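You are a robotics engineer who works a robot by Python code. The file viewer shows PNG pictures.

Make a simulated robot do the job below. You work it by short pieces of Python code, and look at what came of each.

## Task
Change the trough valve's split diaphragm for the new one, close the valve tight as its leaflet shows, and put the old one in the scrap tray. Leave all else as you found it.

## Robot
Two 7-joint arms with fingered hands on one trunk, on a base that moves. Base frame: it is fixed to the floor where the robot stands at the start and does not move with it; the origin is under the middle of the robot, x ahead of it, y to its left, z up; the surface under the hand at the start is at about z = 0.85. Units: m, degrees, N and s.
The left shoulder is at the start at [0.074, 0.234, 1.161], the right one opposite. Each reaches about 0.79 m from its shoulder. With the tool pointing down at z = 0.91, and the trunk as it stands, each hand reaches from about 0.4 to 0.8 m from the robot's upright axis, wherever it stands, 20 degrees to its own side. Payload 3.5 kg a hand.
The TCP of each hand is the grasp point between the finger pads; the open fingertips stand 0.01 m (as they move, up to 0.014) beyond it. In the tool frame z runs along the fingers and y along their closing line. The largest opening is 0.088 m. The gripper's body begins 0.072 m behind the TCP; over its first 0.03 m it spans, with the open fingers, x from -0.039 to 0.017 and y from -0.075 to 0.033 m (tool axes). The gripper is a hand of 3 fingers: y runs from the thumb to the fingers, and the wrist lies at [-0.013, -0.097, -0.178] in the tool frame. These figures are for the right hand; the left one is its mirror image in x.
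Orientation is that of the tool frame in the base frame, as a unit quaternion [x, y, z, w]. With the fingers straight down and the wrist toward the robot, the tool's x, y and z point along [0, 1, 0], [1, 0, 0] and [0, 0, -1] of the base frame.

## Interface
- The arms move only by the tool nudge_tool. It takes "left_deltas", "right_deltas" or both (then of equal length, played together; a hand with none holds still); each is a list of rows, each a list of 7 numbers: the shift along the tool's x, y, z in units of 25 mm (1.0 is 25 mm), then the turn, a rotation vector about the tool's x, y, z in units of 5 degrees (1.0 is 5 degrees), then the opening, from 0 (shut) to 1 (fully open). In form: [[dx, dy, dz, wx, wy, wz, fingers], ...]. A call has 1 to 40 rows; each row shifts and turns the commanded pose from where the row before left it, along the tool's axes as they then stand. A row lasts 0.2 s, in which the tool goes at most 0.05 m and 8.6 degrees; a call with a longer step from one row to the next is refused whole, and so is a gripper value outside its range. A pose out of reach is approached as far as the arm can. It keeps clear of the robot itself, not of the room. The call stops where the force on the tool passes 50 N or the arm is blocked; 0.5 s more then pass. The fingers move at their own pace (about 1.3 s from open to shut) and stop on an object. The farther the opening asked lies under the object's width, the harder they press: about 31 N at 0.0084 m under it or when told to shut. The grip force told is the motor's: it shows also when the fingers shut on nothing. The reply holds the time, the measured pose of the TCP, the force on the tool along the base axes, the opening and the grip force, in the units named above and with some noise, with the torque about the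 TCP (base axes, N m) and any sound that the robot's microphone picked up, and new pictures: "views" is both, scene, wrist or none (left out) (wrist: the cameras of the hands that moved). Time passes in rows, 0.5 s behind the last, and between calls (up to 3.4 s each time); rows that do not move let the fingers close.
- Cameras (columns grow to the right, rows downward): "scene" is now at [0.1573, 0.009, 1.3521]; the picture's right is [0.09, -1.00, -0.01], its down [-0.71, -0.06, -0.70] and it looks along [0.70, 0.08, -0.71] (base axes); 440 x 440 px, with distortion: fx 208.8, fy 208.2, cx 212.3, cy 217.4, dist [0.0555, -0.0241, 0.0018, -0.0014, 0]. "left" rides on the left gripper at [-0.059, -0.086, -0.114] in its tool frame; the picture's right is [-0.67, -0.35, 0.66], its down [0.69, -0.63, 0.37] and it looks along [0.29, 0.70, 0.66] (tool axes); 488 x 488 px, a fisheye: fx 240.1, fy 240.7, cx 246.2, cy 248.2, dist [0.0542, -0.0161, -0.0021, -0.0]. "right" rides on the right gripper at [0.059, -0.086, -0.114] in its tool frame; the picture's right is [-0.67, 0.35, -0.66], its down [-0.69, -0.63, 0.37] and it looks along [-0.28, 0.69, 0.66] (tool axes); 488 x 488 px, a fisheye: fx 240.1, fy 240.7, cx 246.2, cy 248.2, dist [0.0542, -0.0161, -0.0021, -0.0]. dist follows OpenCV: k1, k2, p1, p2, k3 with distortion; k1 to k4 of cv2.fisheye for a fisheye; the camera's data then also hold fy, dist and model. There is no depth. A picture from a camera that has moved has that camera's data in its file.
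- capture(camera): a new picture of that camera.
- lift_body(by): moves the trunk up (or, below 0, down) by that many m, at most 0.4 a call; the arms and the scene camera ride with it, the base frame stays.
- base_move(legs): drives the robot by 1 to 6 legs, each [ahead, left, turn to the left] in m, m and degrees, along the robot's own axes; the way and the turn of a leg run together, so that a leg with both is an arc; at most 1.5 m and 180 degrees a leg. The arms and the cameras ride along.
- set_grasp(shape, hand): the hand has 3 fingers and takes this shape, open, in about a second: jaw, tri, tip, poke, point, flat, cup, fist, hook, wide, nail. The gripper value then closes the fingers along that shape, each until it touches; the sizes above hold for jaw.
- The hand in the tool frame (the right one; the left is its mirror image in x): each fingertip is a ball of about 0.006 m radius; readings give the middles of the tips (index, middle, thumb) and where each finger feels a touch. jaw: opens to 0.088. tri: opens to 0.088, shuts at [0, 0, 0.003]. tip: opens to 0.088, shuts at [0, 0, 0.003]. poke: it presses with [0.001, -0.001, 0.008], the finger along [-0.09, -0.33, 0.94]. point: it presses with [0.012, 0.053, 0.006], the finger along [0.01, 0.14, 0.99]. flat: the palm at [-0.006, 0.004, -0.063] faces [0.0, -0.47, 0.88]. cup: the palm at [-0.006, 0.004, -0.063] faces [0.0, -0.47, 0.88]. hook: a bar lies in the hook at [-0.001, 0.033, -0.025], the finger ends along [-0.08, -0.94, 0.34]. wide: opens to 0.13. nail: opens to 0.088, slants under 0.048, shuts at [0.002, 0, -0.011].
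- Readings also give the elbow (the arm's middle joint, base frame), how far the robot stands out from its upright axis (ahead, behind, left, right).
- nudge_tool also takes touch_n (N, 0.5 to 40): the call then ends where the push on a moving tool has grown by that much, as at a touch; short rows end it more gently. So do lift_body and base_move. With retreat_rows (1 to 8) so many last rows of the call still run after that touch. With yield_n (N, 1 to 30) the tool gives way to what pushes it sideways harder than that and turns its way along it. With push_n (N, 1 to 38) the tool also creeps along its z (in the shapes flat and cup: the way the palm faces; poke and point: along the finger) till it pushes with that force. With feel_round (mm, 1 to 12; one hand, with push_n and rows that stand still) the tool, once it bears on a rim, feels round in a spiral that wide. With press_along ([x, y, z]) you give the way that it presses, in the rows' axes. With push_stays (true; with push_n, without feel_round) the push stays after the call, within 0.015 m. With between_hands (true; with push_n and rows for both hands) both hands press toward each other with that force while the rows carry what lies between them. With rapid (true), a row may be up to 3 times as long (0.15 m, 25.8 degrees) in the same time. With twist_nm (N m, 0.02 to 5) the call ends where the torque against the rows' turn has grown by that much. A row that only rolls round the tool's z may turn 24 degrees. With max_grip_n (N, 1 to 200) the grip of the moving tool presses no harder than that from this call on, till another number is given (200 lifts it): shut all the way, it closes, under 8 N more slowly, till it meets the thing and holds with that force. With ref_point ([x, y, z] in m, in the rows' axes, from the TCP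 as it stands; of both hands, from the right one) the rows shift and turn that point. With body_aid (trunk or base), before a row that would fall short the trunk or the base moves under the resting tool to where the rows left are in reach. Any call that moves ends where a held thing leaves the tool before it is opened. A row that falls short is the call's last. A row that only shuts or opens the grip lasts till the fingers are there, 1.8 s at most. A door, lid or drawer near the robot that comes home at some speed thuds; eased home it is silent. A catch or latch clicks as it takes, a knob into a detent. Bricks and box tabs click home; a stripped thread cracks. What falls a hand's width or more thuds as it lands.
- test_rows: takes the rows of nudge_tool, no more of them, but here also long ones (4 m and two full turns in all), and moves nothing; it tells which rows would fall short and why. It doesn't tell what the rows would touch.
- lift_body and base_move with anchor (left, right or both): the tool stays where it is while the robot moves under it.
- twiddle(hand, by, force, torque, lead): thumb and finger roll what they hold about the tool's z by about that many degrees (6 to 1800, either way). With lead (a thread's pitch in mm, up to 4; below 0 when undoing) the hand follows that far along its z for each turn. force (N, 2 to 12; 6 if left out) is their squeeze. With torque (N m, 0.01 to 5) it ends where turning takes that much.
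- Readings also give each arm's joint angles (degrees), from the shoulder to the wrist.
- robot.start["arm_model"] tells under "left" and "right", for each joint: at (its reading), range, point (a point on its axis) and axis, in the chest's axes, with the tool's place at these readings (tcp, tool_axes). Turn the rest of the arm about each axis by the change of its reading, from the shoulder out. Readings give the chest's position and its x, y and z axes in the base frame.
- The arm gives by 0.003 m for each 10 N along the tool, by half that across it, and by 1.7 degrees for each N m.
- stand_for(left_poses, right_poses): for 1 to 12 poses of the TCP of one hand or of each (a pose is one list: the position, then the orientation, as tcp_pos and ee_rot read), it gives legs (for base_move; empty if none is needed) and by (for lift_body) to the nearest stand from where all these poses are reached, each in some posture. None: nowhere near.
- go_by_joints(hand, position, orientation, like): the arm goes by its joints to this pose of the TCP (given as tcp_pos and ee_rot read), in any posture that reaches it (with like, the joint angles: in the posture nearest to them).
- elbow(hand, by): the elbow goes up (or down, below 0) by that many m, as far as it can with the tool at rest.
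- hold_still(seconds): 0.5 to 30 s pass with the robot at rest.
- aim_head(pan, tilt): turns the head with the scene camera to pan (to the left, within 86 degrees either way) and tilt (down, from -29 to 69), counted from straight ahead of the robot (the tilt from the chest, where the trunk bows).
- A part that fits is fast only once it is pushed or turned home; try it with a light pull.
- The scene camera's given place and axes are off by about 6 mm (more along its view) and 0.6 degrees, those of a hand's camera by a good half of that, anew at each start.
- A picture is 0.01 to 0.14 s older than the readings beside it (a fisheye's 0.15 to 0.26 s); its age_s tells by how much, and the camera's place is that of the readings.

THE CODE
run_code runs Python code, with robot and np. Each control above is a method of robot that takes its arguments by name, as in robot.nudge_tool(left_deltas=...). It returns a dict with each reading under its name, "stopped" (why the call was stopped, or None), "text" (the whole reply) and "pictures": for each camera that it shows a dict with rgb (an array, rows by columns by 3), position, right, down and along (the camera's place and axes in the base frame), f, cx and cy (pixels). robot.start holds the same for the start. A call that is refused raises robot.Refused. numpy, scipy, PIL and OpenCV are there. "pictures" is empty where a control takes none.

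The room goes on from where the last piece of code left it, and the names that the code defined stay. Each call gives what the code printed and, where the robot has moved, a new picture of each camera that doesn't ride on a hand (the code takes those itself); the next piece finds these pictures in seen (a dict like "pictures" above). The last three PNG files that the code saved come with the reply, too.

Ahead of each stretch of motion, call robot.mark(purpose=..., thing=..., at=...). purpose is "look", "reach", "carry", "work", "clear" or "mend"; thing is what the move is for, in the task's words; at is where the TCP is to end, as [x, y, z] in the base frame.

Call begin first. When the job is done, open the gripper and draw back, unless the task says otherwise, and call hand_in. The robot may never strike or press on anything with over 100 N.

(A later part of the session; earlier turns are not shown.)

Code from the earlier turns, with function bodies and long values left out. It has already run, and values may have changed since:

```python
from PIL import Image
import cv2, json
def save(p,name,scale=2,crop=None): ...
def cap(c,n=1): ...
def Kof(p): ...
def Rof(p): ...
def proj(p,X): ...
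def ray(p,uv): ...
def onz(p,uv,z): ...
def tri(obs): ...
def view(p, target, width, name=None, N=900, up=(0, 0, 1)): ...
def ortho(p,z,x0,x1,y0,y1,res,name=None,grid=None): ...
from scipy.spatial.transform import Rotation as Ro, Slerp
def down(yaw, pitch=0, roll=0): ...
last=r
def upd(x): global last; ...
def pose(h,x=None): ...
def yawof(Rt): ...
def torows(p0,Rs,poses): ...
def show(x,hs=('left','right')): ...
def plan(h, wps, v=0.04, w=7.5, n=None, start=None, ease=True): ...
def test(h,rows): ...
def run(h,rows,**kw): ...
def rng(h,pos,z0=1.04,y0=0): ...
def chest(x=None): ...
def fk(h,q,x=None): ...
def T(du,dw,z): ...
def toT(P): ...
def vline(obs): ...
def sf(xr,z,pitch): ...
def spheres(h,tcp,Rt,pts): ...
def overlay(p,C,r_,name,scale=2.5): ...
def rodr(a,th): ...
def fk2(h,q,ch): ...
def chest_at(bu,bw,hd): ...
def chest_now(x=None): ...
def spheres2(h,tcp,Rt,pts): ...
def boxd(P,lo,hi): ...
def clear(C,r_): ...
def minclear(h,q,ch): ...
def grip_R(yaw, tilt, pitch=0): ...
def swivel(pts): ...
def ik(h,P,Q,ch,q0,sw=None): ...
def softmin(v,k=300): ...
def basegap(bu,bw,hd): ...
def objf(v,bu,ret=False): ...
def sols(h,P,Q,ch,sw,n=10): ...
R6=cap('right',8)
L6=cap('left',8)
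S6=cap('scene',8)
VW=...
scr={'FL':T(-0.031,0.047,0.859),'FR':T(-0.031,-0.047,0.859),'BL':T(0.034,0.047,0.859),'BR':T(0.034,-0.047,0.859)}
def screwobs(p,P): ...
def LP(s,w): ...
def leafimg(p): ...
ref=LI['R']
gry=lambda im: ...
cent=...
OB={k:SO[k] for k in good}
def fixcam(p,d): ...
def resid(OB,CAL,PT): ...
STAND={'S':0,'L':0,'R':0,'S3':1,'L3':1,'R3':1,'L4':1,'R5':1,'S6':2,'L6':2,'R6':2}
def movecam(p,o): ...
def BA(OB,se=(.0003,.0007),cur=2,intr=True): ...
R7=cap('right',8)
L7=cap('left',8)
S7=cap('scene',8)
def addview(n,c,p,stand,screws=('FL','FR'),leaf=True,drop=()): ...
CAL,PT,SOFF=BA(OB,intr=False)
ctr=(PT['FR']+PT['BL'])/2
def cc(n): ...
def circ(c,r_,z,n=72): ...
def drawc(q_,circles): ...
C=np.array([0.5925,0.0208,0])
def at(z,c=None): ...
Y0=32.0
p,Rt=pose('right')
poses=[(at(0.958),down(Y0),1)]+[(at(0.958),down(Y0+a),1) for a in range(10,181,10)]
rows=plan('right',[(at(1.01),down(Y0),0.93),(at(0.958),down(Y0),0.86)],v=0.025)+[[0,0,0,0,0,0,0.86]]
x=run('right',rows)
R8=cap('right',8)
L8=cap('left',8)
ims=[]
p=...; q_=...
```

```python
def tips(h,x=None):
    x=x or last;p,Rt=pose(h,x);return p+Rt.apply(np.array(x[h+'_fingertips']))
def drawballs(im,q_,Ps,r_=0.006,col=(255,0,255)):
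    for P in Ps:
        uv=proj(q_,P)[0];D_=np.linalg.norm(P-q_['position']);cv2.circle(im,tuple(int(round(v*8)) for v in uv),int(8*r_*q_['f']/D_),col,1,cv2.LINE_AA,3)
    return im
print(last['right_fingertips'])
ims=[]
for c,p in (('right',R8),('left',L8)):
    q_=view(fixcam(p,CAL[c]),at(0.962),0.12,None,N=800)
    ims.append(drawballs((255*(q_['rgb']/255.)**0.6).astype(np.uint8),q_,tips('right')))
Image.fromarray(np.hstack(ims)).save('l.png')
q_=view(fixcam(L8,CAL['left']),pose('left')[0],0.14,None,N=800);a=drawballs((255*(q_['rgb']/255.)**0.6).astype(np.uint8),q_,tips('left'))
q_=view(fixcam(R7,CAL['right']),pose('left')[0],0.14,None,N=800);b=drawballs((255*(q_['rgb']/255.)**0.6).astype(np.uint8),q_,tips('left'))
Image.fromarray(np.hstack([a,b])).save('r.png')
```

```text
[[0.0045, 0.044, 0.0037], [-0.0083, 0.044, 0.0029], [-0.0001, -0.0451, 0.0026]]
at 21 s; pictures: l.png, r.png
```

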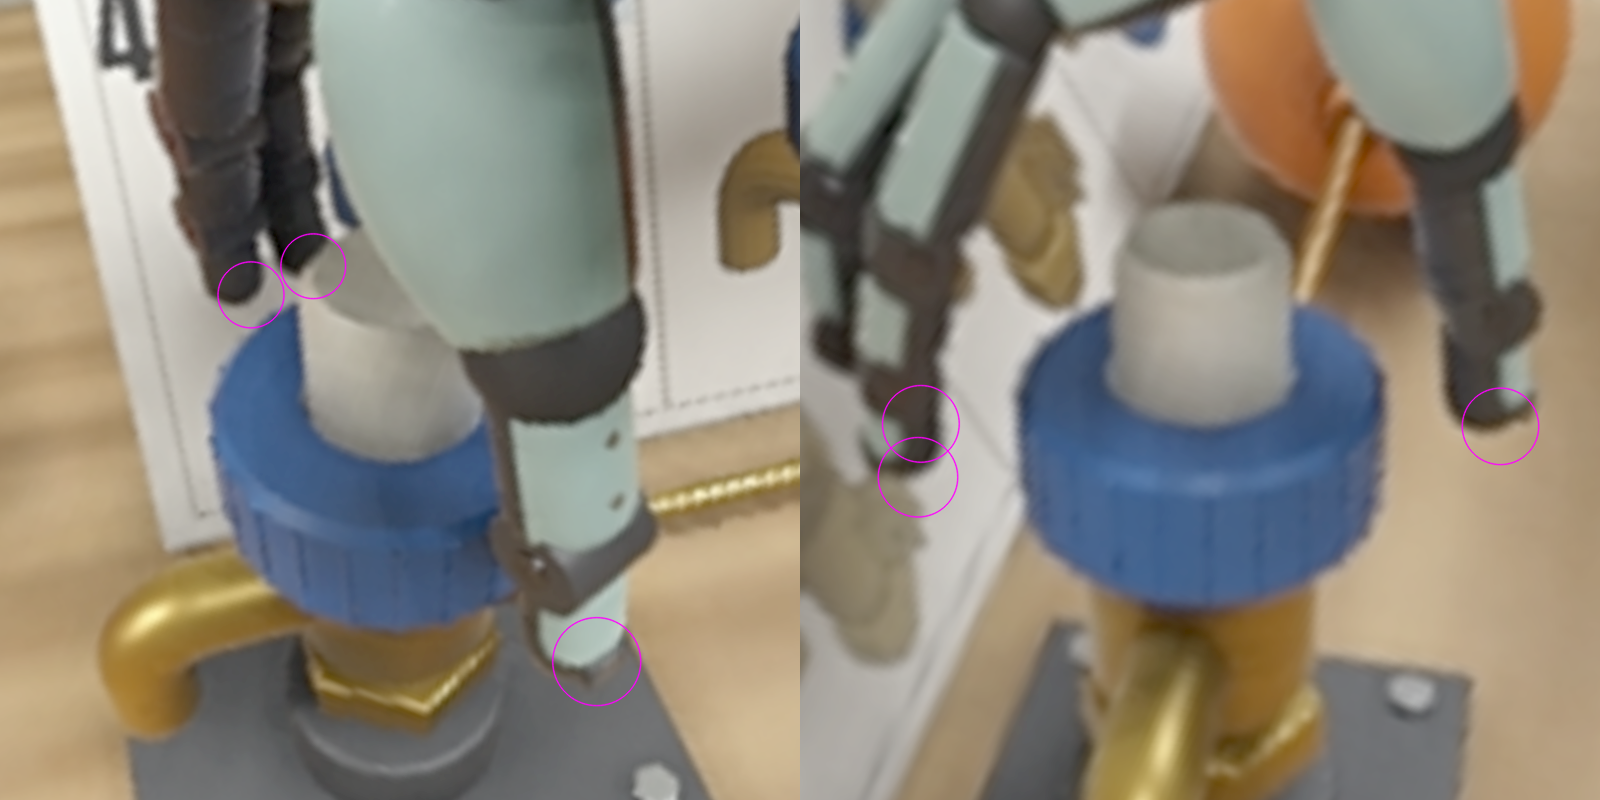

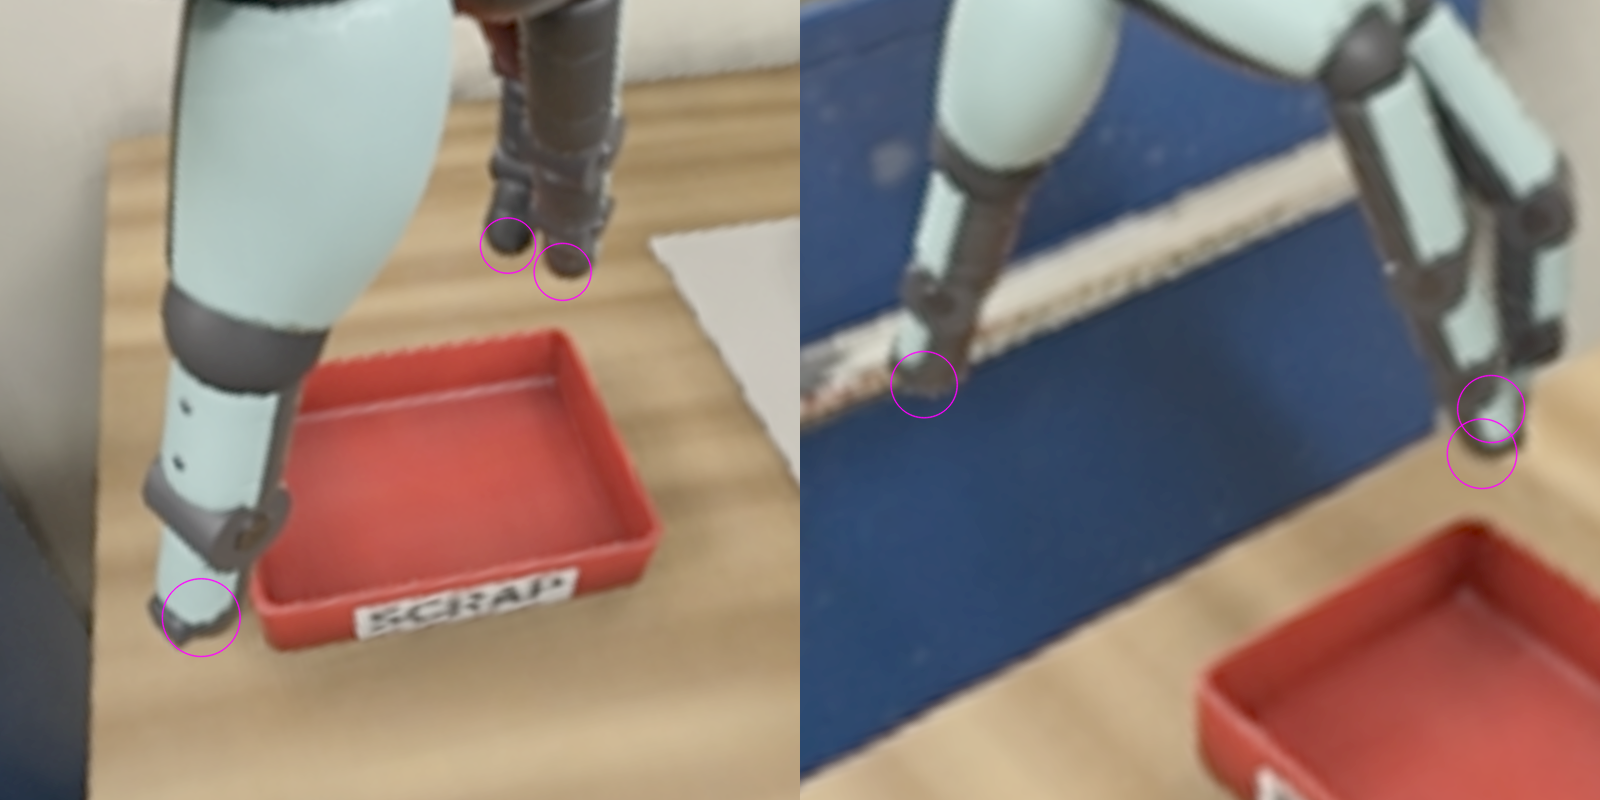

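```python
robot.mark(purpose='work',thing='ring nut of the trough valve',at=list(at(0.954)))
p,Rt=pose('right')
rows=torows(p,Rt,[(at(0.954),down(Y0),0.75),(at(0.954),down(Y0),0.5)])+[[0,0,0,0,0,0,0.5]]*2
x=run('right',rows);print(x['right_fingertips'])
```

```text
t 23.3 stopped None
right [0.5937 0.0207 0.9543] yaw 31.8 z [-0.008  0.002 -1.   ] F [-0.9, -0.2, 1.0] M [0.01, 0.0, 0.0] gap 0.048 grip 10.1
   j [88.6, 32.8, -71.0, 104.4, 89.6, -119.6, 138.9] elbow [0.6873, -0.274, 1.1364]
    ['left_mean force: [0.13, -0.33, 0.17]', 'right_mean force: [-1.14, -0.64, 0.49]', 'right_touch: [[0.006, 0.025, 0.0027], [-0.0085, 0.0242, 0.0029], [0.0002, -0.0295, 0.0022]]', "right joints allow a turn about the tool's z of: [60.0, -170.0]"]
[[0.0049, 0.029, 0.0027], [-0.0099, 0.029, 0.0029], [-0.0007, -0.0337, 0.002]]
at 23 s; pictures: scene
```

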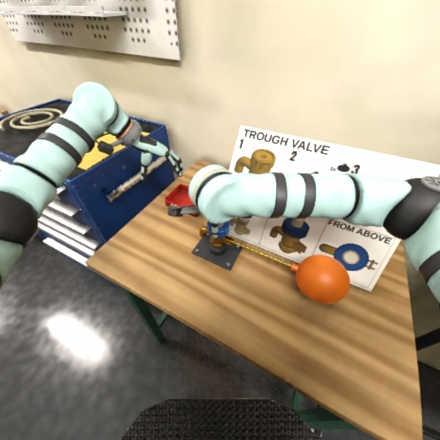

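```python
CMD={}
CMD['right']=(np.array([0.5942,0.0214,0.9545]),Ro.from_rotvec([-0.001,0.008,0])*down(32.0))
print(CMD['right'][1].as_matrix()[:,2])
CMD['left']=pose('left')
def advance(P,Q,rows):
    for r_ in rows:
        P=P+Q.apply(np.array(r_[:3])*0.025);Q=Q*Ro.from_rotvec(np.radians(np.array(r_[3:6])*5))
    return P,Q
_run=run
def run(h,rows,**kw):
    x=_run(h,rows,**kw)
    CMD[h]=advance(*CMD[h],rows) if not x['stopped'] and 'push_n' not in kw and 'yield_n' not in kw else pose(h)
    print('    cmd-meas mm',((CMD[h][0]-pose(h)[0])*1e3).round(1),'deg',np.degrees((CMD[h][1]*pose(h)[1].inv()).as_rotvec()).round(1))
    return x
def path(h,wps,**kw): return plan(h,wps,start=CMD[h],**kw)
def steps(h,poses): return torows(*CMD[h],poses)
def still(g,n=1): return [[0,0,0,0,0,0,float(g)]]*n
def fitc(h,x=None):
    x=x or last;t=x.get(h+'_touch')
    if not t or any(v is None or len(v)!=3 for v in t) or len(t)<3: return None
    t=np.array(t);A_=np.c_[2*t[:,:2],np.ones(len(t))];s=np.linalg.lstsq(A_,(t[:,:2]**2).sum(1),rcond=None)[0]
    p,Rt=pose(h,x);return s[:2].round(4),round(float(np.sqrt(s[2]+s[0]**2+s[1]**2)),4),(p+Rt.apply([s[0],s[1],t[:,2].mean()])).round(4)
print(fitc('right'))
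C=np.array([0.5922,0.0202,0])
rows=steps('right',[(at(0.9545),down(Y0),0.25)]*2+[(at(0.9545),down(Y0+a),0.25) for a in (2,5,9,14,20,26,30)])+still(0.25,2)
x=run('right',rows,twist_nm=2.0);print(fitc('right'))
R9=cap('right',4);L9=cap('left',4)
def duo(pr,pl,P,w=0.12,name='l.png',g=0.7):
    qs=[view(fixcam(p,CAL[c]),P,w,None,N=700) for c,p in (('right',pr),('left',pl))]
    Image.fromarray((255*(np.hstack([q_['rgb'] for q_ in qs])/255.)**g).astype(np.uint8)).save(name);return qs
duo(R9,L9,at(0.96));
```

```text
[-0.00799991 -0.00099999 -0.9999675 ]
(array([ 0.0002, -0.0019]), 0.0276, array([0.5919, 0.0199, 0.9517]))
t 25.6 stopped None
right [0.5896 0.0201 0.9558] yaw 62.2 z [ 0.009  0.004 -1.   ] F [-4.2, 0.5, -0.4] M [-0.04, 0.05, -0.04] gap 0.0379 grip 30.8
   j [79.2, 38.3, -62.4, 109.5, 77.0, -98.9, 96.4] elbow [0.7055, -0.3162, 1.1044]
    ['left_mean force: [0.45, -0.07, 0.17]', 'right_mean force: [-3.49, 0.52, 0.19]', 'right_touch: [[0.0061, 0.0246, 0.0029], [-0.0095, 0.0262, 0.0028], [-0.0007, -0.0282, 0.0018]]', "right joints allow a turn about the tool's z of: [90.0, -140.0]"]
    cmd-meas mm [ 2.6  0.1 -1.3] deg [-0.2  0.5 -0.2]
(array([-0.0044, -0.0009]), 0.0276, array([0.5931, 0.0173, 0.9533]))
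at 26 s; pictures: scene, l.png
```

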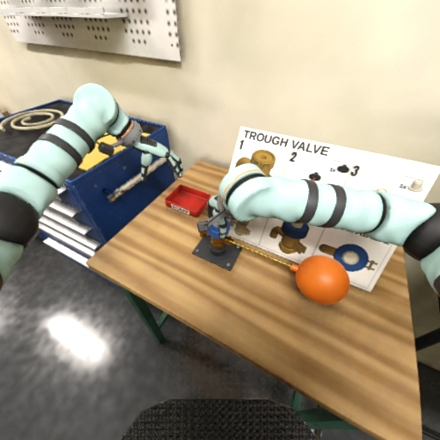

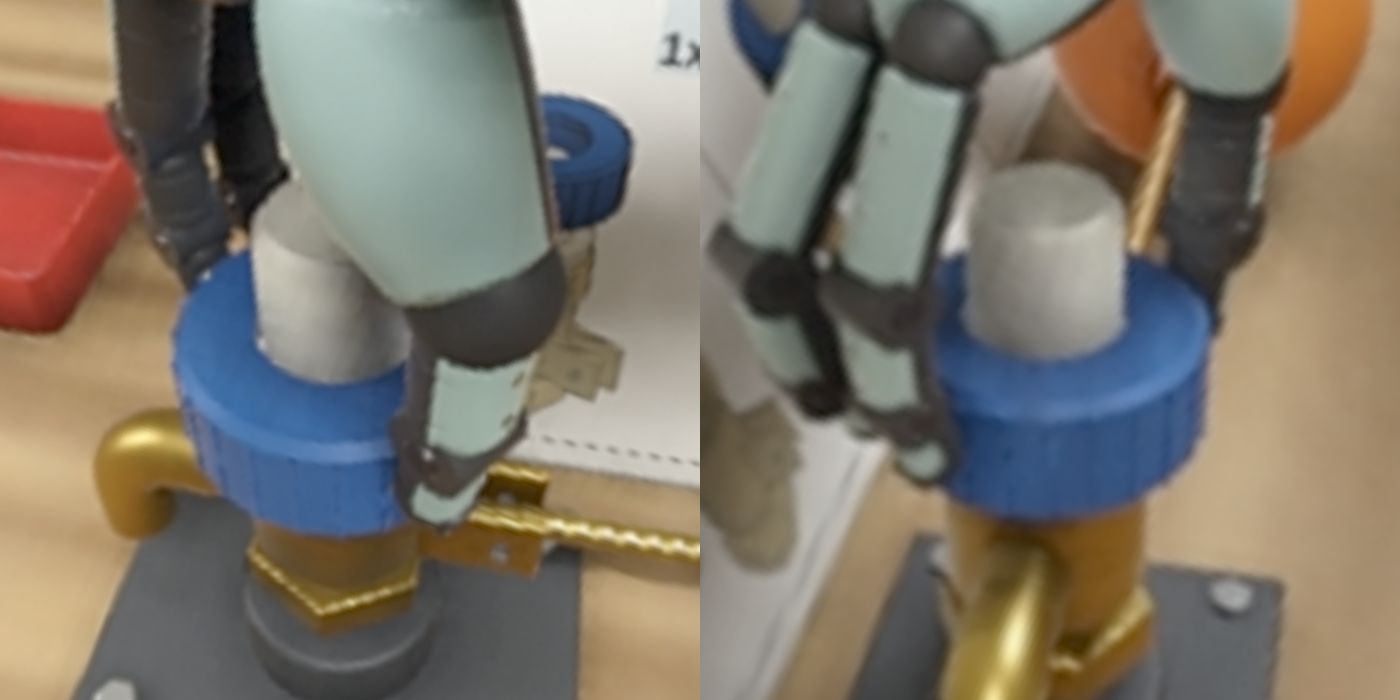

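```python
def stroke(y0,y1,z0,z1,g0,g1=None,step=12,c=None):
    n=int(np.ceil(abs(y1-y0)/step))+1;k=np.ones(n);k[0]=0.55;k[-1]=0.45;t=np.cumsum(k)/k.sum()
    return [(at(z0+(z1-z0)*s,c),down(y0+(y1-y0)*s),g0 if g1 is None else g1) for s in t]
rows=steps('right',stroke(62,192,0.9545,0.9585,0.25,step=8.3))+still(0.25,3)
test('right',rows)
x=run('right',rows,twist_nm=1.5);print(fitc('right'))
R9=cap('right',4);L9=cap('left',4);duo(R9,L9,at(0.96));
print(minclear('right',np.array(x['right_joint angles']),chest_now()))
```

```text
every row is in reach
right fingertips at the last pose, as now bent (base frame): [[0.567, 0.009, 0.955], [0.562, 0.024, 0.955], [0.622, 0.028, 0.955]]
t 29.7 stopped None
right [0.5913 0.0185 0.9562] yaw -168.1 z [-0.003 -0.    -1.   ] F [-4.3, -12.5, -4.1] M [-0.04, 0.07, -0.03] gap 0.0375 grip 30.9
   j [85.9, 21.2, -54.5, 54.2, 154.8, -129.5, -48.7] elbow [0.6518, -0.236, 1.1116]
    ['left_mean force: [-0.19, 0.14, -0.13]', 'right_mean force: [-4.7, -11.97, -4.12]', 'right_touch: [[0.0062, 0.0262, 0.0039], [-0.008, 0.0266, 0.0039], [0.0028, -0.0278, 0.0027]]', "right joints allow a turn about the tool's z of: [220.0, -10.0]"]
    cmd-meas mm [0.9 1.7 2.3] deg [ 0.  -0.2  0.1]
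(array([-0.0017, -0.0004]), 0.0277, array([0.5914, 0.0202, 0.9527]))
{'leaf': 0.064, 'wedge': 0.064, 'wall': 0.261, 'post': 0.216, 'coat': 0.139, 'table': 0.115, 'ball': 0.095}
at 30 s; pictures: scene, l.png
```

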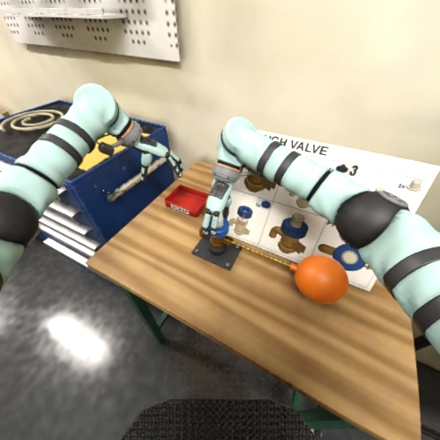

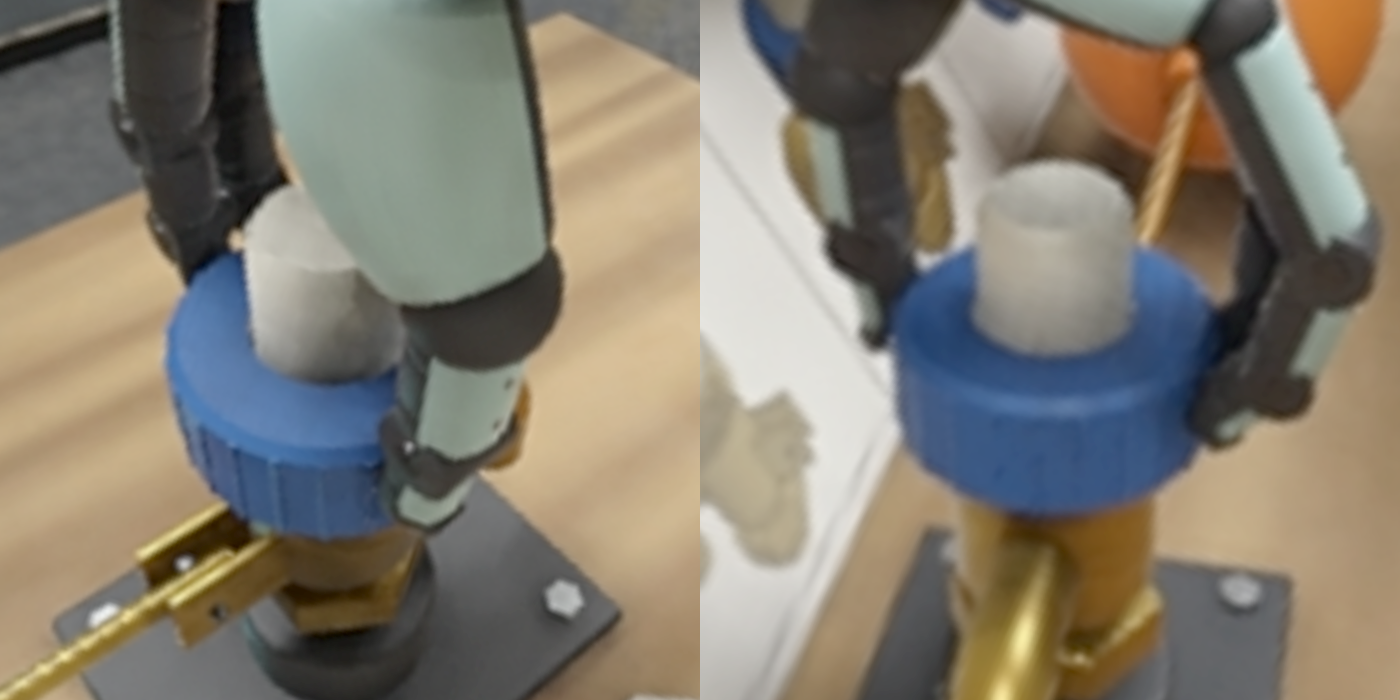

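```python
C=np.array([0.5920,0.0192,0]);NT=np.array([-0.0013,-0.001,0])
def onaxis(z,yaw): return at(z)-down(yaw).apply(NT)
def rolls(deg,g,step=18):
    # pure rolls, CCW from above positive, eased
    n=int(np.ceil(abs(deg)/step))+1;k=np.ones(n);k[0]=0.5;k[-1]=0.5;k*=deg/k.sum()
    return [[0,0,0,0,0,float(-a/5),float(g)] for a in k]
def advance_ref(P,Q,rows,ref):
    Pr=P+Q.apply(ref);Pr,Q=advance(Pr,Q,rows);return Pr-Q.apply(ref),Q
def runref(h,rows,ref,**kw):
    c0=CMD[h];x=_run(h,rows,ref_point=[float(v) for v in ref],**kw)
    CMD[h]=advance_ref(*c0,rows,ref) if not x['stopped'] else pose(h)
    print('    cmd-meas mm',((CMD[h][0]-pose(h)[0])*1e3).round(1),'deg',np.degrees((CMD[h][1]*pose(h)[1].inv()).as_rotvec()).round(1));return x
def refsteps(h,poses,ref=NT):
    P,Q=CMD[h];return torows(P+Q.apply(ref),Q,poses)
YA,YB=14.0,194.0
def unstroke(z,y_now):
    rows=still(0.82)+refsteps('right',[(at(z),down(y_now-6),0.82)])+rolls(YA-(y_now-6),0.82,20)+still(0.25)+rolls(YB-YA-4,0.25,15)+[[0,0,-0.004/0.025,0,0,-4/5,0.25]]+still(0.25,2)
    return rows
rows=unstroke(0.9555,192);print(len(rows));test('right',rows)
x=runref('right',rows,NT);print(fitc('right'))
R9=cap('right',4);L9=cap('left',4);duo(R9,L9,at(0.96));
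```

```text
29
every row is in reach
right fingertips at the last pose, as now bent (base frame): [[0.566, 0.005, 0.955], [0.561, 0.019, 0.955], [0.622, 0.023, 0.956]]
t 38.8 stopped None
right [0.5931 0.016  0.957 ] yaw -166.3 z [ 0.004  0.005 -1.   ] F [-0.1, -7.1, -5.5] M [-0.02, 0.1, -0.06] gap 0.0384 grip 31.1
   j [86.5, 22.0, -56.2, 55.3, 156.0, -129.3, -50.0] elbow [0.6544, -0.2376, 1.1139]
    ['left_mean force: [-0.14, -0.16, -0.19]', 'right_mean force: [-0.66, -7.7, -5.17]', 'right_touch: [[0.0051, 0.0258, 0.003], [-0.0095, 0.0262, 0.0025], [0.0013, -0.0268, 0.0025]]', "right joints allow a turn about the tool's z of: [220.0, -10.0]"]
    cmd-meas mm [-1.8  1.7  2.5] deg [-0.3  0.2  0.3]
(array([-0.0029, -0.0001]), 0.0271, array([0.5925, 0.0189, 0.9543]))
at 39 s; pictures: scene, l.png
```

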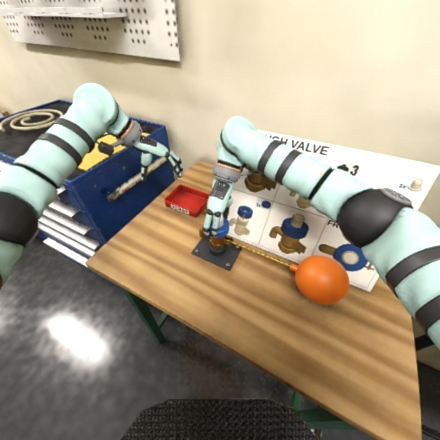

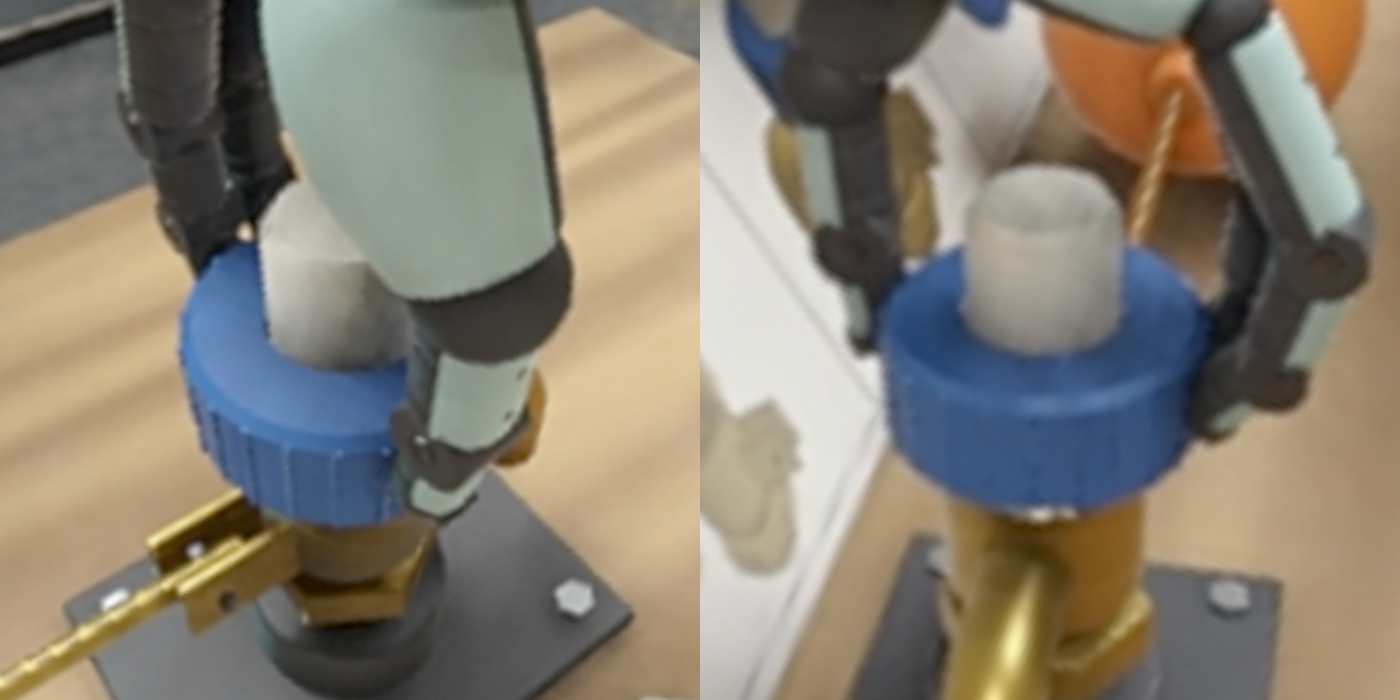

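```python
C=np.array([0.5921,0.0189,0])
rows=unstroke(0.957,194)
x=runref('right',rows,NT);print(fitc('right'))
R9=cap('right',4);L9=cap('left',4);duo(R9,L9,at(0.96));
```

```text
t 47.3 stopped None
right [0.593  0.0166 0.957 ] yaw -165.9 z [-0.002  0.004 -1.   ] F [1.4, -1.4, -4.9] M [-0.01, 0.08, -0.06] gap 0.0385 grip 31.0
   j [87.2, 22.3, -57.5, 55.1, 157.1, -128.8, -50.9] elbow [0.6552, -0.2394, 1.1146]
    ['left_mean force: [0.3, 0.41, 0.07]', 'right_mean force: [0.33, -2.99, -5.28]', 'right_touch: [[0.0067, 0.0259, 0.0036], [-0.0093, 0.0259, 0.0031], [0.001, -0.0268, 0.0012]]', "right joints allow a turn about the tool's z of: [220.0, -10.0]"]
    cmd-meas mm [-1.6  0.8  4. ] deg [-0.2 -0.1 -0.1]
(array([-0.0013,  0.0001]), 0.027, array([0.5926, 0.0178, 0.9544]))
at 47 s; pictures: scene, l.png
```

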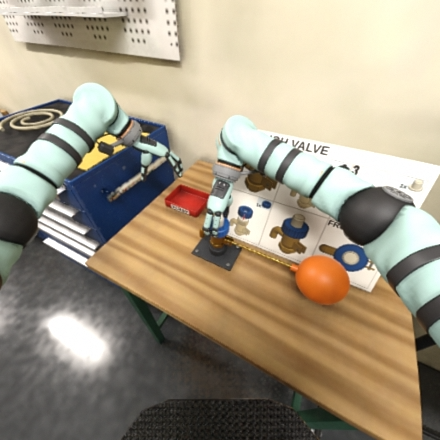

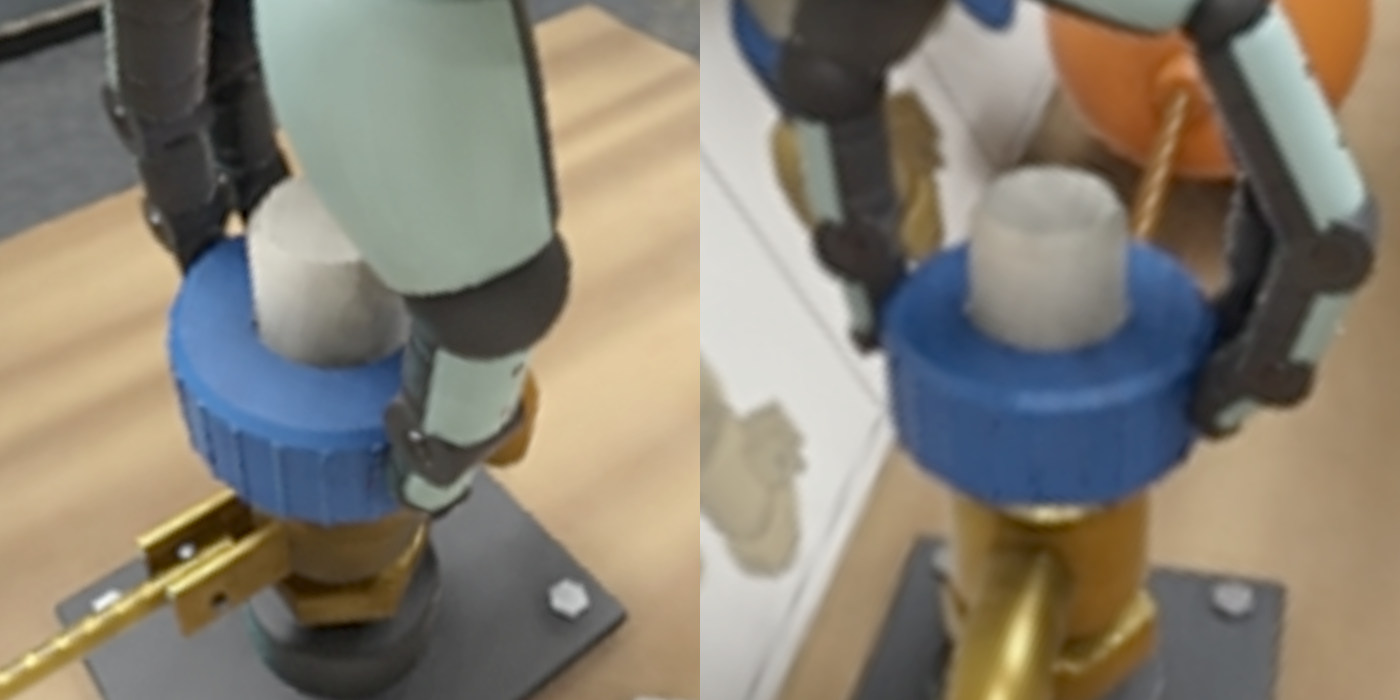

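```python
total=520;zg=0.9575
for i in range(2):
    x=runref('right',unstroke(zg,194),NT);total+=180;print(total,fitc('right'))
    if x['stopped'] or x['right_mean force'][2]>-2: break
    zg+=0.001
R9=cap('right',4);L9=cap('left',4);duo(R9,L9,at(0.96));
```

```text
t 56.3 stopped None
right [0.5935 0.0161 0.9596] yaw -165.8 z [ 0.003 -0.002 -1.   ] F [-0.1, -6.3, -4.6] M [-0.04, 0.02, -0.04] gap 0.0373 grip 31.3
   j [88.1, 22.5, -59.0, 54.6, 158.1, -128.3, -51.4] elbow [0.6579, -0.2346, 1.1199]
    ['left_mean force: [-0.25, -0.35, -0.27]', 'right_mean force: [0.4, -6.15, -4.32]', 'right_touch: [[0.0042, 0.0269, 0.0029], [-0.0091, 0.0259, 0.0027], [0.001, -0.0272, 0.0029]]', "right joints allow a turn about the tool's z of: [220.0, -10.0]"]
    cmd-meas mm [-2.1  1.3  1.9] deg [ 0.1  0.2 -0.2]
700 (array([-0.0005,  0.    ]), 0.0273, array([0.5934, 0.0165, 0.9568]))
t 65.3 stopped None
right [0.5932 0.0171 0.9586] yaw -165.8 z [-0.002  0.004 -1.   ] F [-1.5, -9.9, -4.5] M [-0.03, 0.03, -0.06] gap 0.0381 grip 30.7
   j [88.5, 22.8, -59.4, 54.7, 158.4, -127.6, -52.1] elbow [0.6547, -0.2344, 1.1214]
    ['left_mean force: [0.07, 0.38, -0.08]', 'right_mean force: [-0.75, -9.26, -4.5]', 'right_touch: [[0.0048, 0.0258, 0.004], [-0.0089, 0.0264, 0.0035], [0.0009, -0.0268, 0.0027]]', "right joints allow a turn about the tool's z of: [220.0, -10.0]"]
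    cmd-meas mm [-1.8  0.3  3.9] deg [-0.2 -0.1 -0.2]
880 (array([-0.0032, -0.0001]), 0.0271, array([0.5925, 0.0202, 0.9552]))
at 65 s; pictures: scene, l.png
```

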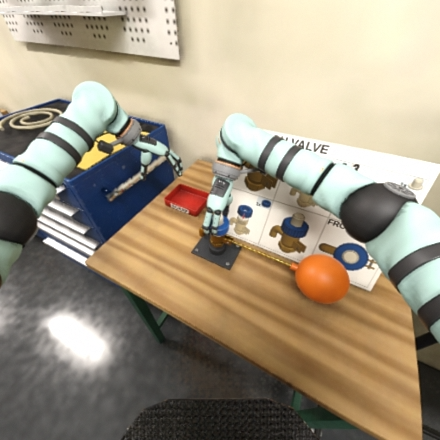

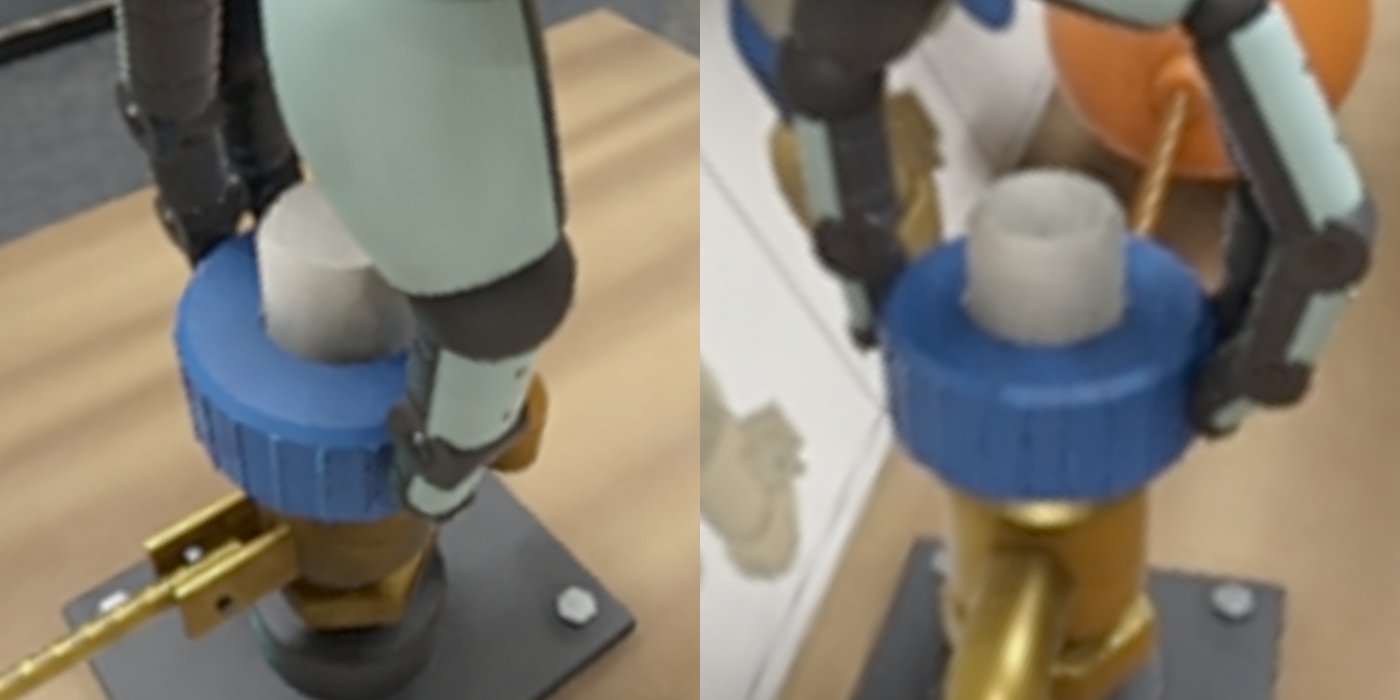

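```python
NT=np.array([-0.002,-0.0007,0]);C=np.array([0.5923,0.0188,0])
for i in range(2):
    x=runref('right',unstroke(zg,194),NT);total+=180;print(total,fitc('right'))
    if x['stopped'] or x['right_mean force'][2]>-2: break
    zg+=0.001
R9=cap('right',4);L9=cap('left',4);duo(R9,L9,at(0.96));
```

```text
t 74.1 stopped None
right [0.5931 0.0155 0.9604] yaw -165.9 z [ 0.004  0.005 -1.   ] F [-1.8, -4.5, -4.8] M [-0.04, 0.1, -0.05] gap 0.0373 grip 31.1
   j [88.8, 23.5, -60.3, 55.8, 158.7, -126.7, -52.2] elbow [0.6586, -0.2378, 1.1213]
    ['left_mean force: [0.08, -0.04, -0.23]', 'right_mean force: [-1.0, -5.2, -3.95]', 'right_touch: [[0.0043, 0.0248, 0.0043], [-0.0089, 0.0269, 0.0035], [0.0012, -0.0269, 0.0037]]', "right joints allow a turn about the tool's z of: [220.0, -10.0]"]
    cmd-meas mm [-1.5  1.8  3.1] deg [-0.3  0.2 -0.1]
1060 (array([-0.0065, -0.0005]), 0.0275, array([0.592 , 0.0219, 0.9566]))
t 83.1 stopped None
right [0.5929 0.0177 0.9626] yaw -165.9 z [-0.002  0.004 -1.   ] F [2.1, -5.2, -1.3] M [-0.01, -0.03, -0.06] gap 0.038 grip 30.8
   j [89.7, 23.4, -61.4, 54.8, 159.6, -126.4, -52.8] elbow [0.6577, -0.2365, 1.1239]
    ['left_mean force: [0.4, -0.18, 0.09]', 'right_mean force: [1.42, -5.47, -1.7]', 'right_touch: [[0.0051, 0.0262, 0.003], [-0.0089, 0.0259, 0.0026], [0.0004, -0.0276, 0.0033]]', "right joints allow a turn about the tool's z of: [220.0, -10.0]"]
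    cmd-meas mm [-1.3 -0.4  1.9] deg [-0.2 -0.1 -0.1]
1240 (array([-0.0013, -0.0003]), 0.0273, array([0.5929, 0.0191, 0.9596]))
at 83 s; pictures: scene, l.png
```

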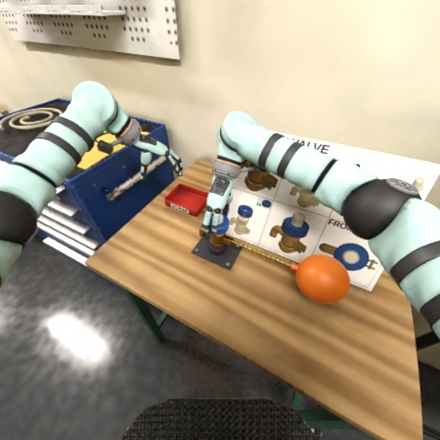

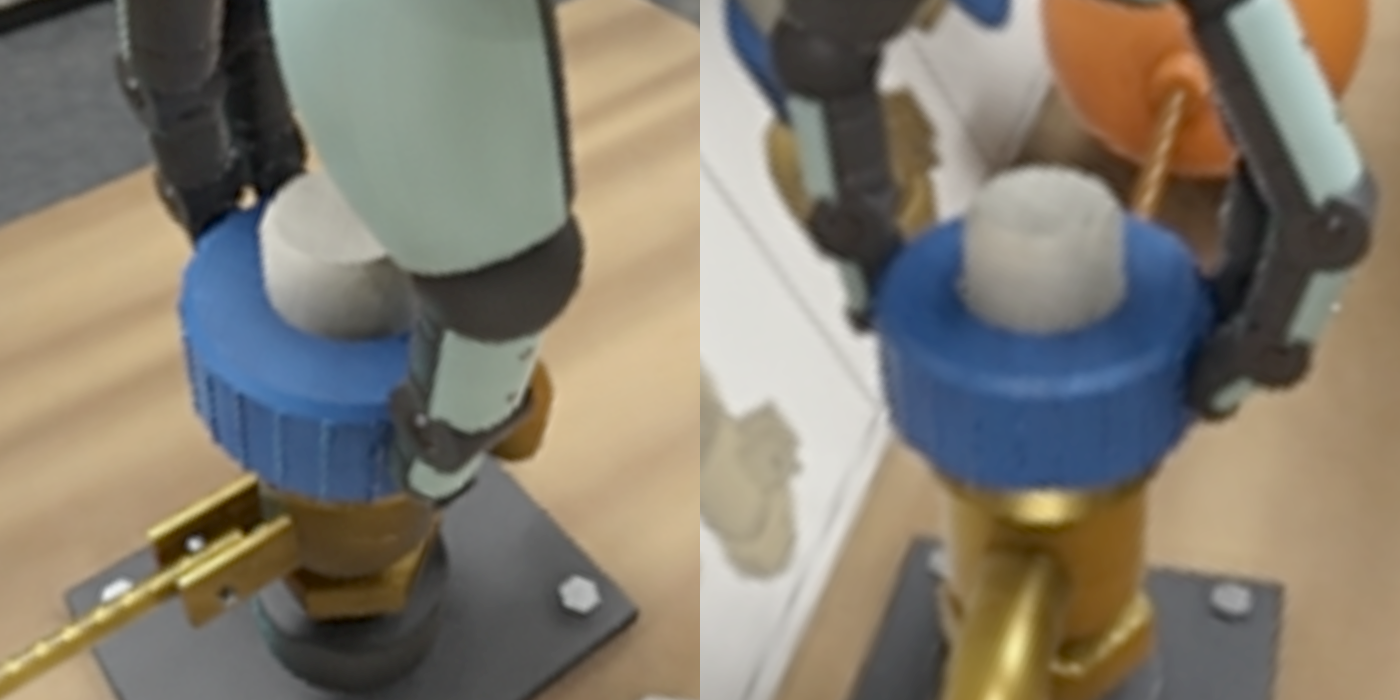

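```python
robot.mark(purpose='carry',thing='ring nut',at=list(at(1.012)))
P,Q=CMD['right'];NUTOFF=dict(cmd=CMD['right'],meas=pose('right'));P1=P+[0.0003,-0.0008,0]
rows=steps('right',[(np.array([P1[0],P1[1],z]),Q,0.25) for z in (0.967,0.971,0.976,0.981)])+still(0.25,2)
x=run('right',rows,touch_n=9)
R9=cap('right',4);L9=cap('left',4);duo(R9,L9,at(0.965));
```

```text
t 84.5 stopped None
right [0.592  0.0181 0.9809] yaw -165.5 z [ 0.001  0.002 -1.   ] F [-0.8, -1.1, 0.4] M [-0.03, 0.03, -0.02] gap 0.0378 grip 31.2
   j [91.5, 24.1, -61.6, 55.3, 162.6, -128.1, -51.0] elbow [0.6581, -0.235, 1.1402]
    ['left_mean force: [-0.15, 0.3, -0.58]', 'right_mean force: [-0.44, 0.21, -0.29]', 'right_touch: [[0.0046, 0.0256, 0.0033], [-0.0084, 0.0273, 0.0034], [-0.0003, -0.0262, 0.0035]]', "right joints allow a turn about the tool's z of: [220.0, 0.0]"]
    cmd-meas mm [-0.1 -1.6  0.1] deg [-0.1  0.1 -0.5]
at 85 s; pictures: scene, l.png
```

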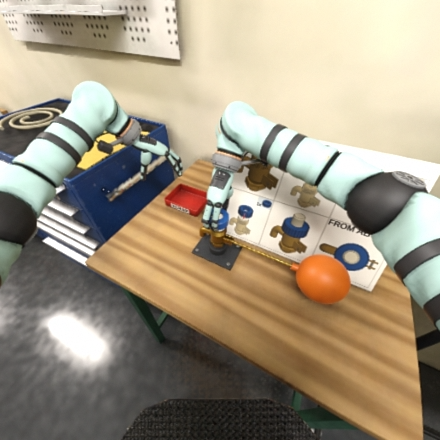

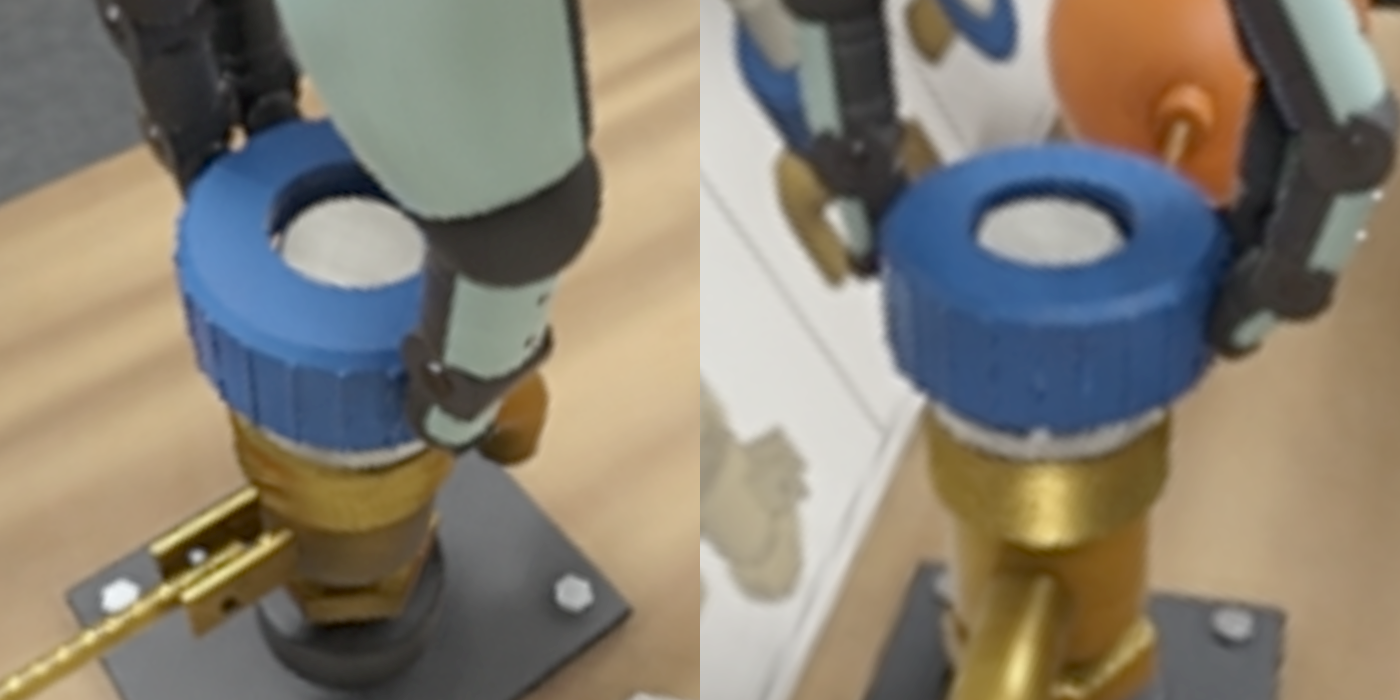

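```python
YS=110.0
NUTP=T(-0.105,0.06,0)
P,Q=CMD['right']
def xyz(P,z): return np.array([P[0],P[1],z])
mid=0.45*xyz(P,0)+0.55*NUTP
rows=path('right',[(xyz(P,1.010),down(190),0.25),(xyz(mid,1.012),down(152),0.25),(xyz(NUTP,0.96),down(125),0.25),(xyz(NUTP,0.885),down(YS),0.25)],v=0.03)
print(len(rows));test('right',rows)
q_=np.array(last['right_joint angles']);q_,e=ik('right',xyz(NUTP,0.865),down(YS),chest_now(),q_,-70);print(q_.round(),minclear('right',q_,chest_now()))
robot.mark(purpose='carry',thing='ring nut',at=list(xyz(NUTP,0.863)))
x=run('right',rows)
print(minclear('right',np.array(x['right_joint angles']),chest_now()),swivel(fk2('right',x['right_joint angles'],chest_now())[2]))
rows=steps('right',[(xyz(NUTP,z),down(YS),0.25) for z in np.arange(0.881,0.852,-0.003)])
x=run('right',rows,touch_n=3)
R10=cap('right',8);L10=cap('left',8)
a=view(fixcam(R10,CAL['right']),xyz(NUTP,0.865),0.14,None,N=700)['rgb'];b=view(fixcam(L10,CAL['left']),at(0.965),0.09,None,N=700)['rgb']
Image.fromarray(np.hstack([a,b])).save('l.png')
```

```text
14
every row is in reach
right fingertips at the last pose, as now bent (base frame): [[0.453, 0.071, 0.881], [0.468, 0.078, 0.88], [0.48, 0.02, 0.881]]
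[ 70.  25. -65. 100.  74. -71.  39.] {'leaf': 0.097, 'wedge': 0.097, 'wall': 0.362, 'post': 0.176, 'coat': 0.138, 'table': 0.022, 'ball': 0.021}
t 87.8 stopped None
right [0.4684 0.0459 0.8852] yaw 110.3 z [-0.002  0.002 -1.   ] F [0.6, 0.1, -0.2] M [0.0, -0.01, -0.01] gap 0.0378 grip 30.7
   j [82.8, 29.9, -76.6, 102.1, 77.1, -60.5, 44.7] elbow [0.6823, -0.2753, 1.0933]
    ['right_touch: [[0.0054, 0.0248, 0.0027], [-0.0093, 0.0268, 0.0036], [-0.0006, -0.0264, 0.0034]]', "right joints allow a turn about the tool's z of: [90.0, -130.0]"]
    cmd-meas mm [ 0.2  0.2 -0.2] deg [-0.1 -0.1 -0.3]
{'leaf': 0.112, 'wedge': 0.112, 'wall': 0.342, 'post': 0.177, 'coat': 0.14, 'table': 0.043, 'ball': 0.079} -86.08361193797111
t 90.0 stopped stopped in row 8 (right hand): the force on the tool changed by as much as was asked; the commanded pose now lies on the row's line, as far along as the tool got
right [0.4673 0.0464 0.8637] yaw 110.4 z [-0.     0.002 -1.   ] F [-0.5, -0.1, -0.1] M [0.02, -0.01, -0.01] gap 0.0379 grip 31.8
   j [80.5, 28.8, -77.4, 100.6, 74.3, -59.0, 43.6] elbow [0.6767, -0.2767, 1.0822]
    ['right_touch: [[0.0053, 0.0266, 0.003], [-0.009, 0.0274, 0.003], [0.0001, -0.0254, 0.0034]]', "right joints allow a turn about the tool's z of: [90.0, -120.0]", "stopped in row 8 (right hand): the force on the tool changed by as much as was asked; the commanded pose now lies on the row's line, as far along as the tool got"]
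    cmd-meas mm [0. 0. 0.] deg [0. 0. 0.]
at 90 s; pictures: scene, l.png
```

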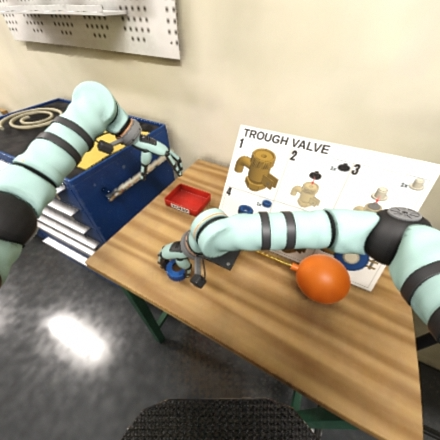

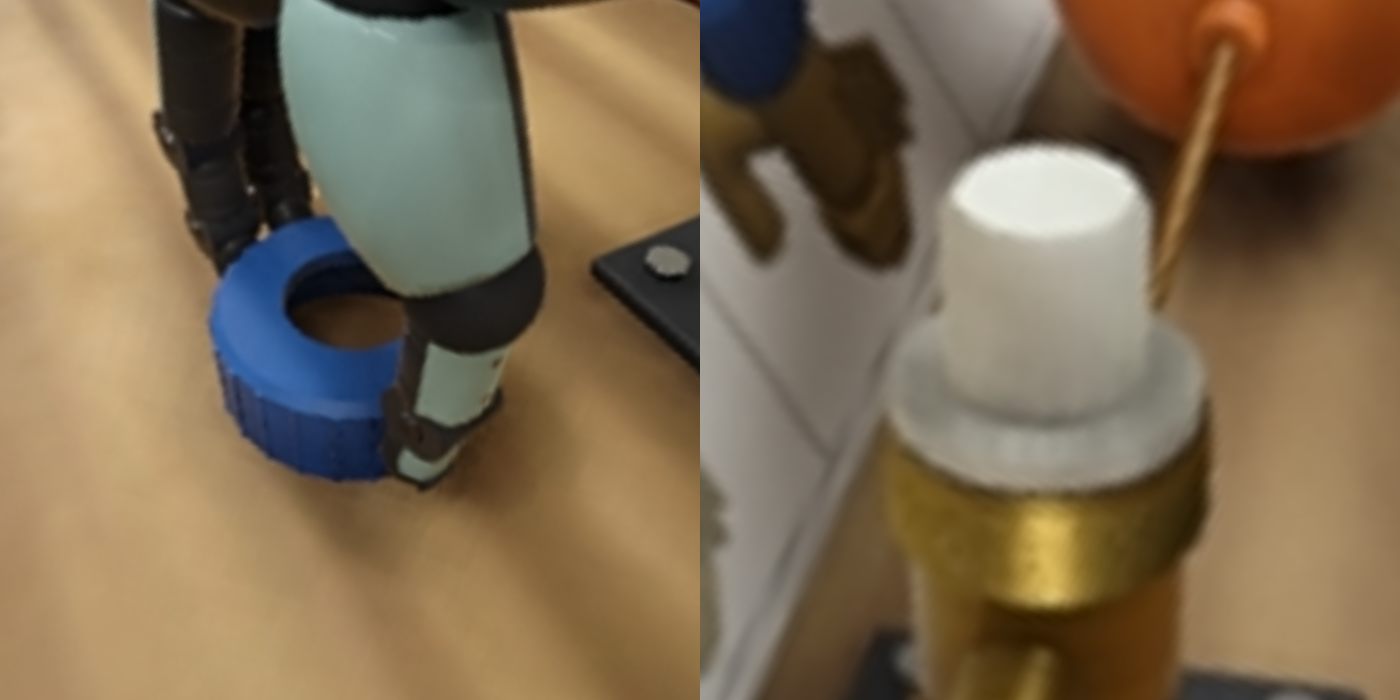

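```python
NUTSET=dict(meas=pose('right'))
P,Q=CMD['right']
robot.mark(purpose='reach',thing='white cap of the valve',at=list(at(0.976)))
CT=np.array([-0.002,-0.0005,0])
capP=at(0.976)-down(YS).apply(CT)
rows=still(0.8)+path('right',[(xyz(P,0.91),down(YS),0.8),(xyz(0.8*P+0.2*capP,0.995),down(YS),0.7),(xyz(capP,1.012),down(YS),0.6),(capP,down(YS),0.52)],v=0.03)+still(0.52)
x=run('right',rows)
R11=cap('right',8);L11=cap('left',8)
qs=duo(R11,L11,at(0.972),0.1)
Image.fromarray(np.hstack([drawballs(drawc(q_,[(C,0.0125,0.988,(0,255,0))]),q_,tips('right')) for q_ in qs])).save('l.png')
```

```text
t 93.9 stopped None
right [0.5915 0.0171 0.9764] yaw 109.8 z [-0.002 -0.    -1.   ] F [0.0, -0.1, 0.1] M [0.02, -0.01, 0.03] gap 0.0448 grip 0.1
   j [85.8, 48.0, -66.8, 101.6, 102.7, -65.0, 23.4] elbow [0.7261, -0.3455, 1.1471]
    ["right joints allow a turn about the tool's z of: [130.0, -90.0]"]
    cmd-meas mm [-1.3  1.5 -0.4] deg [ 0.  -0.1  0.2]
at 94 s; pictures: scene, l.png
```

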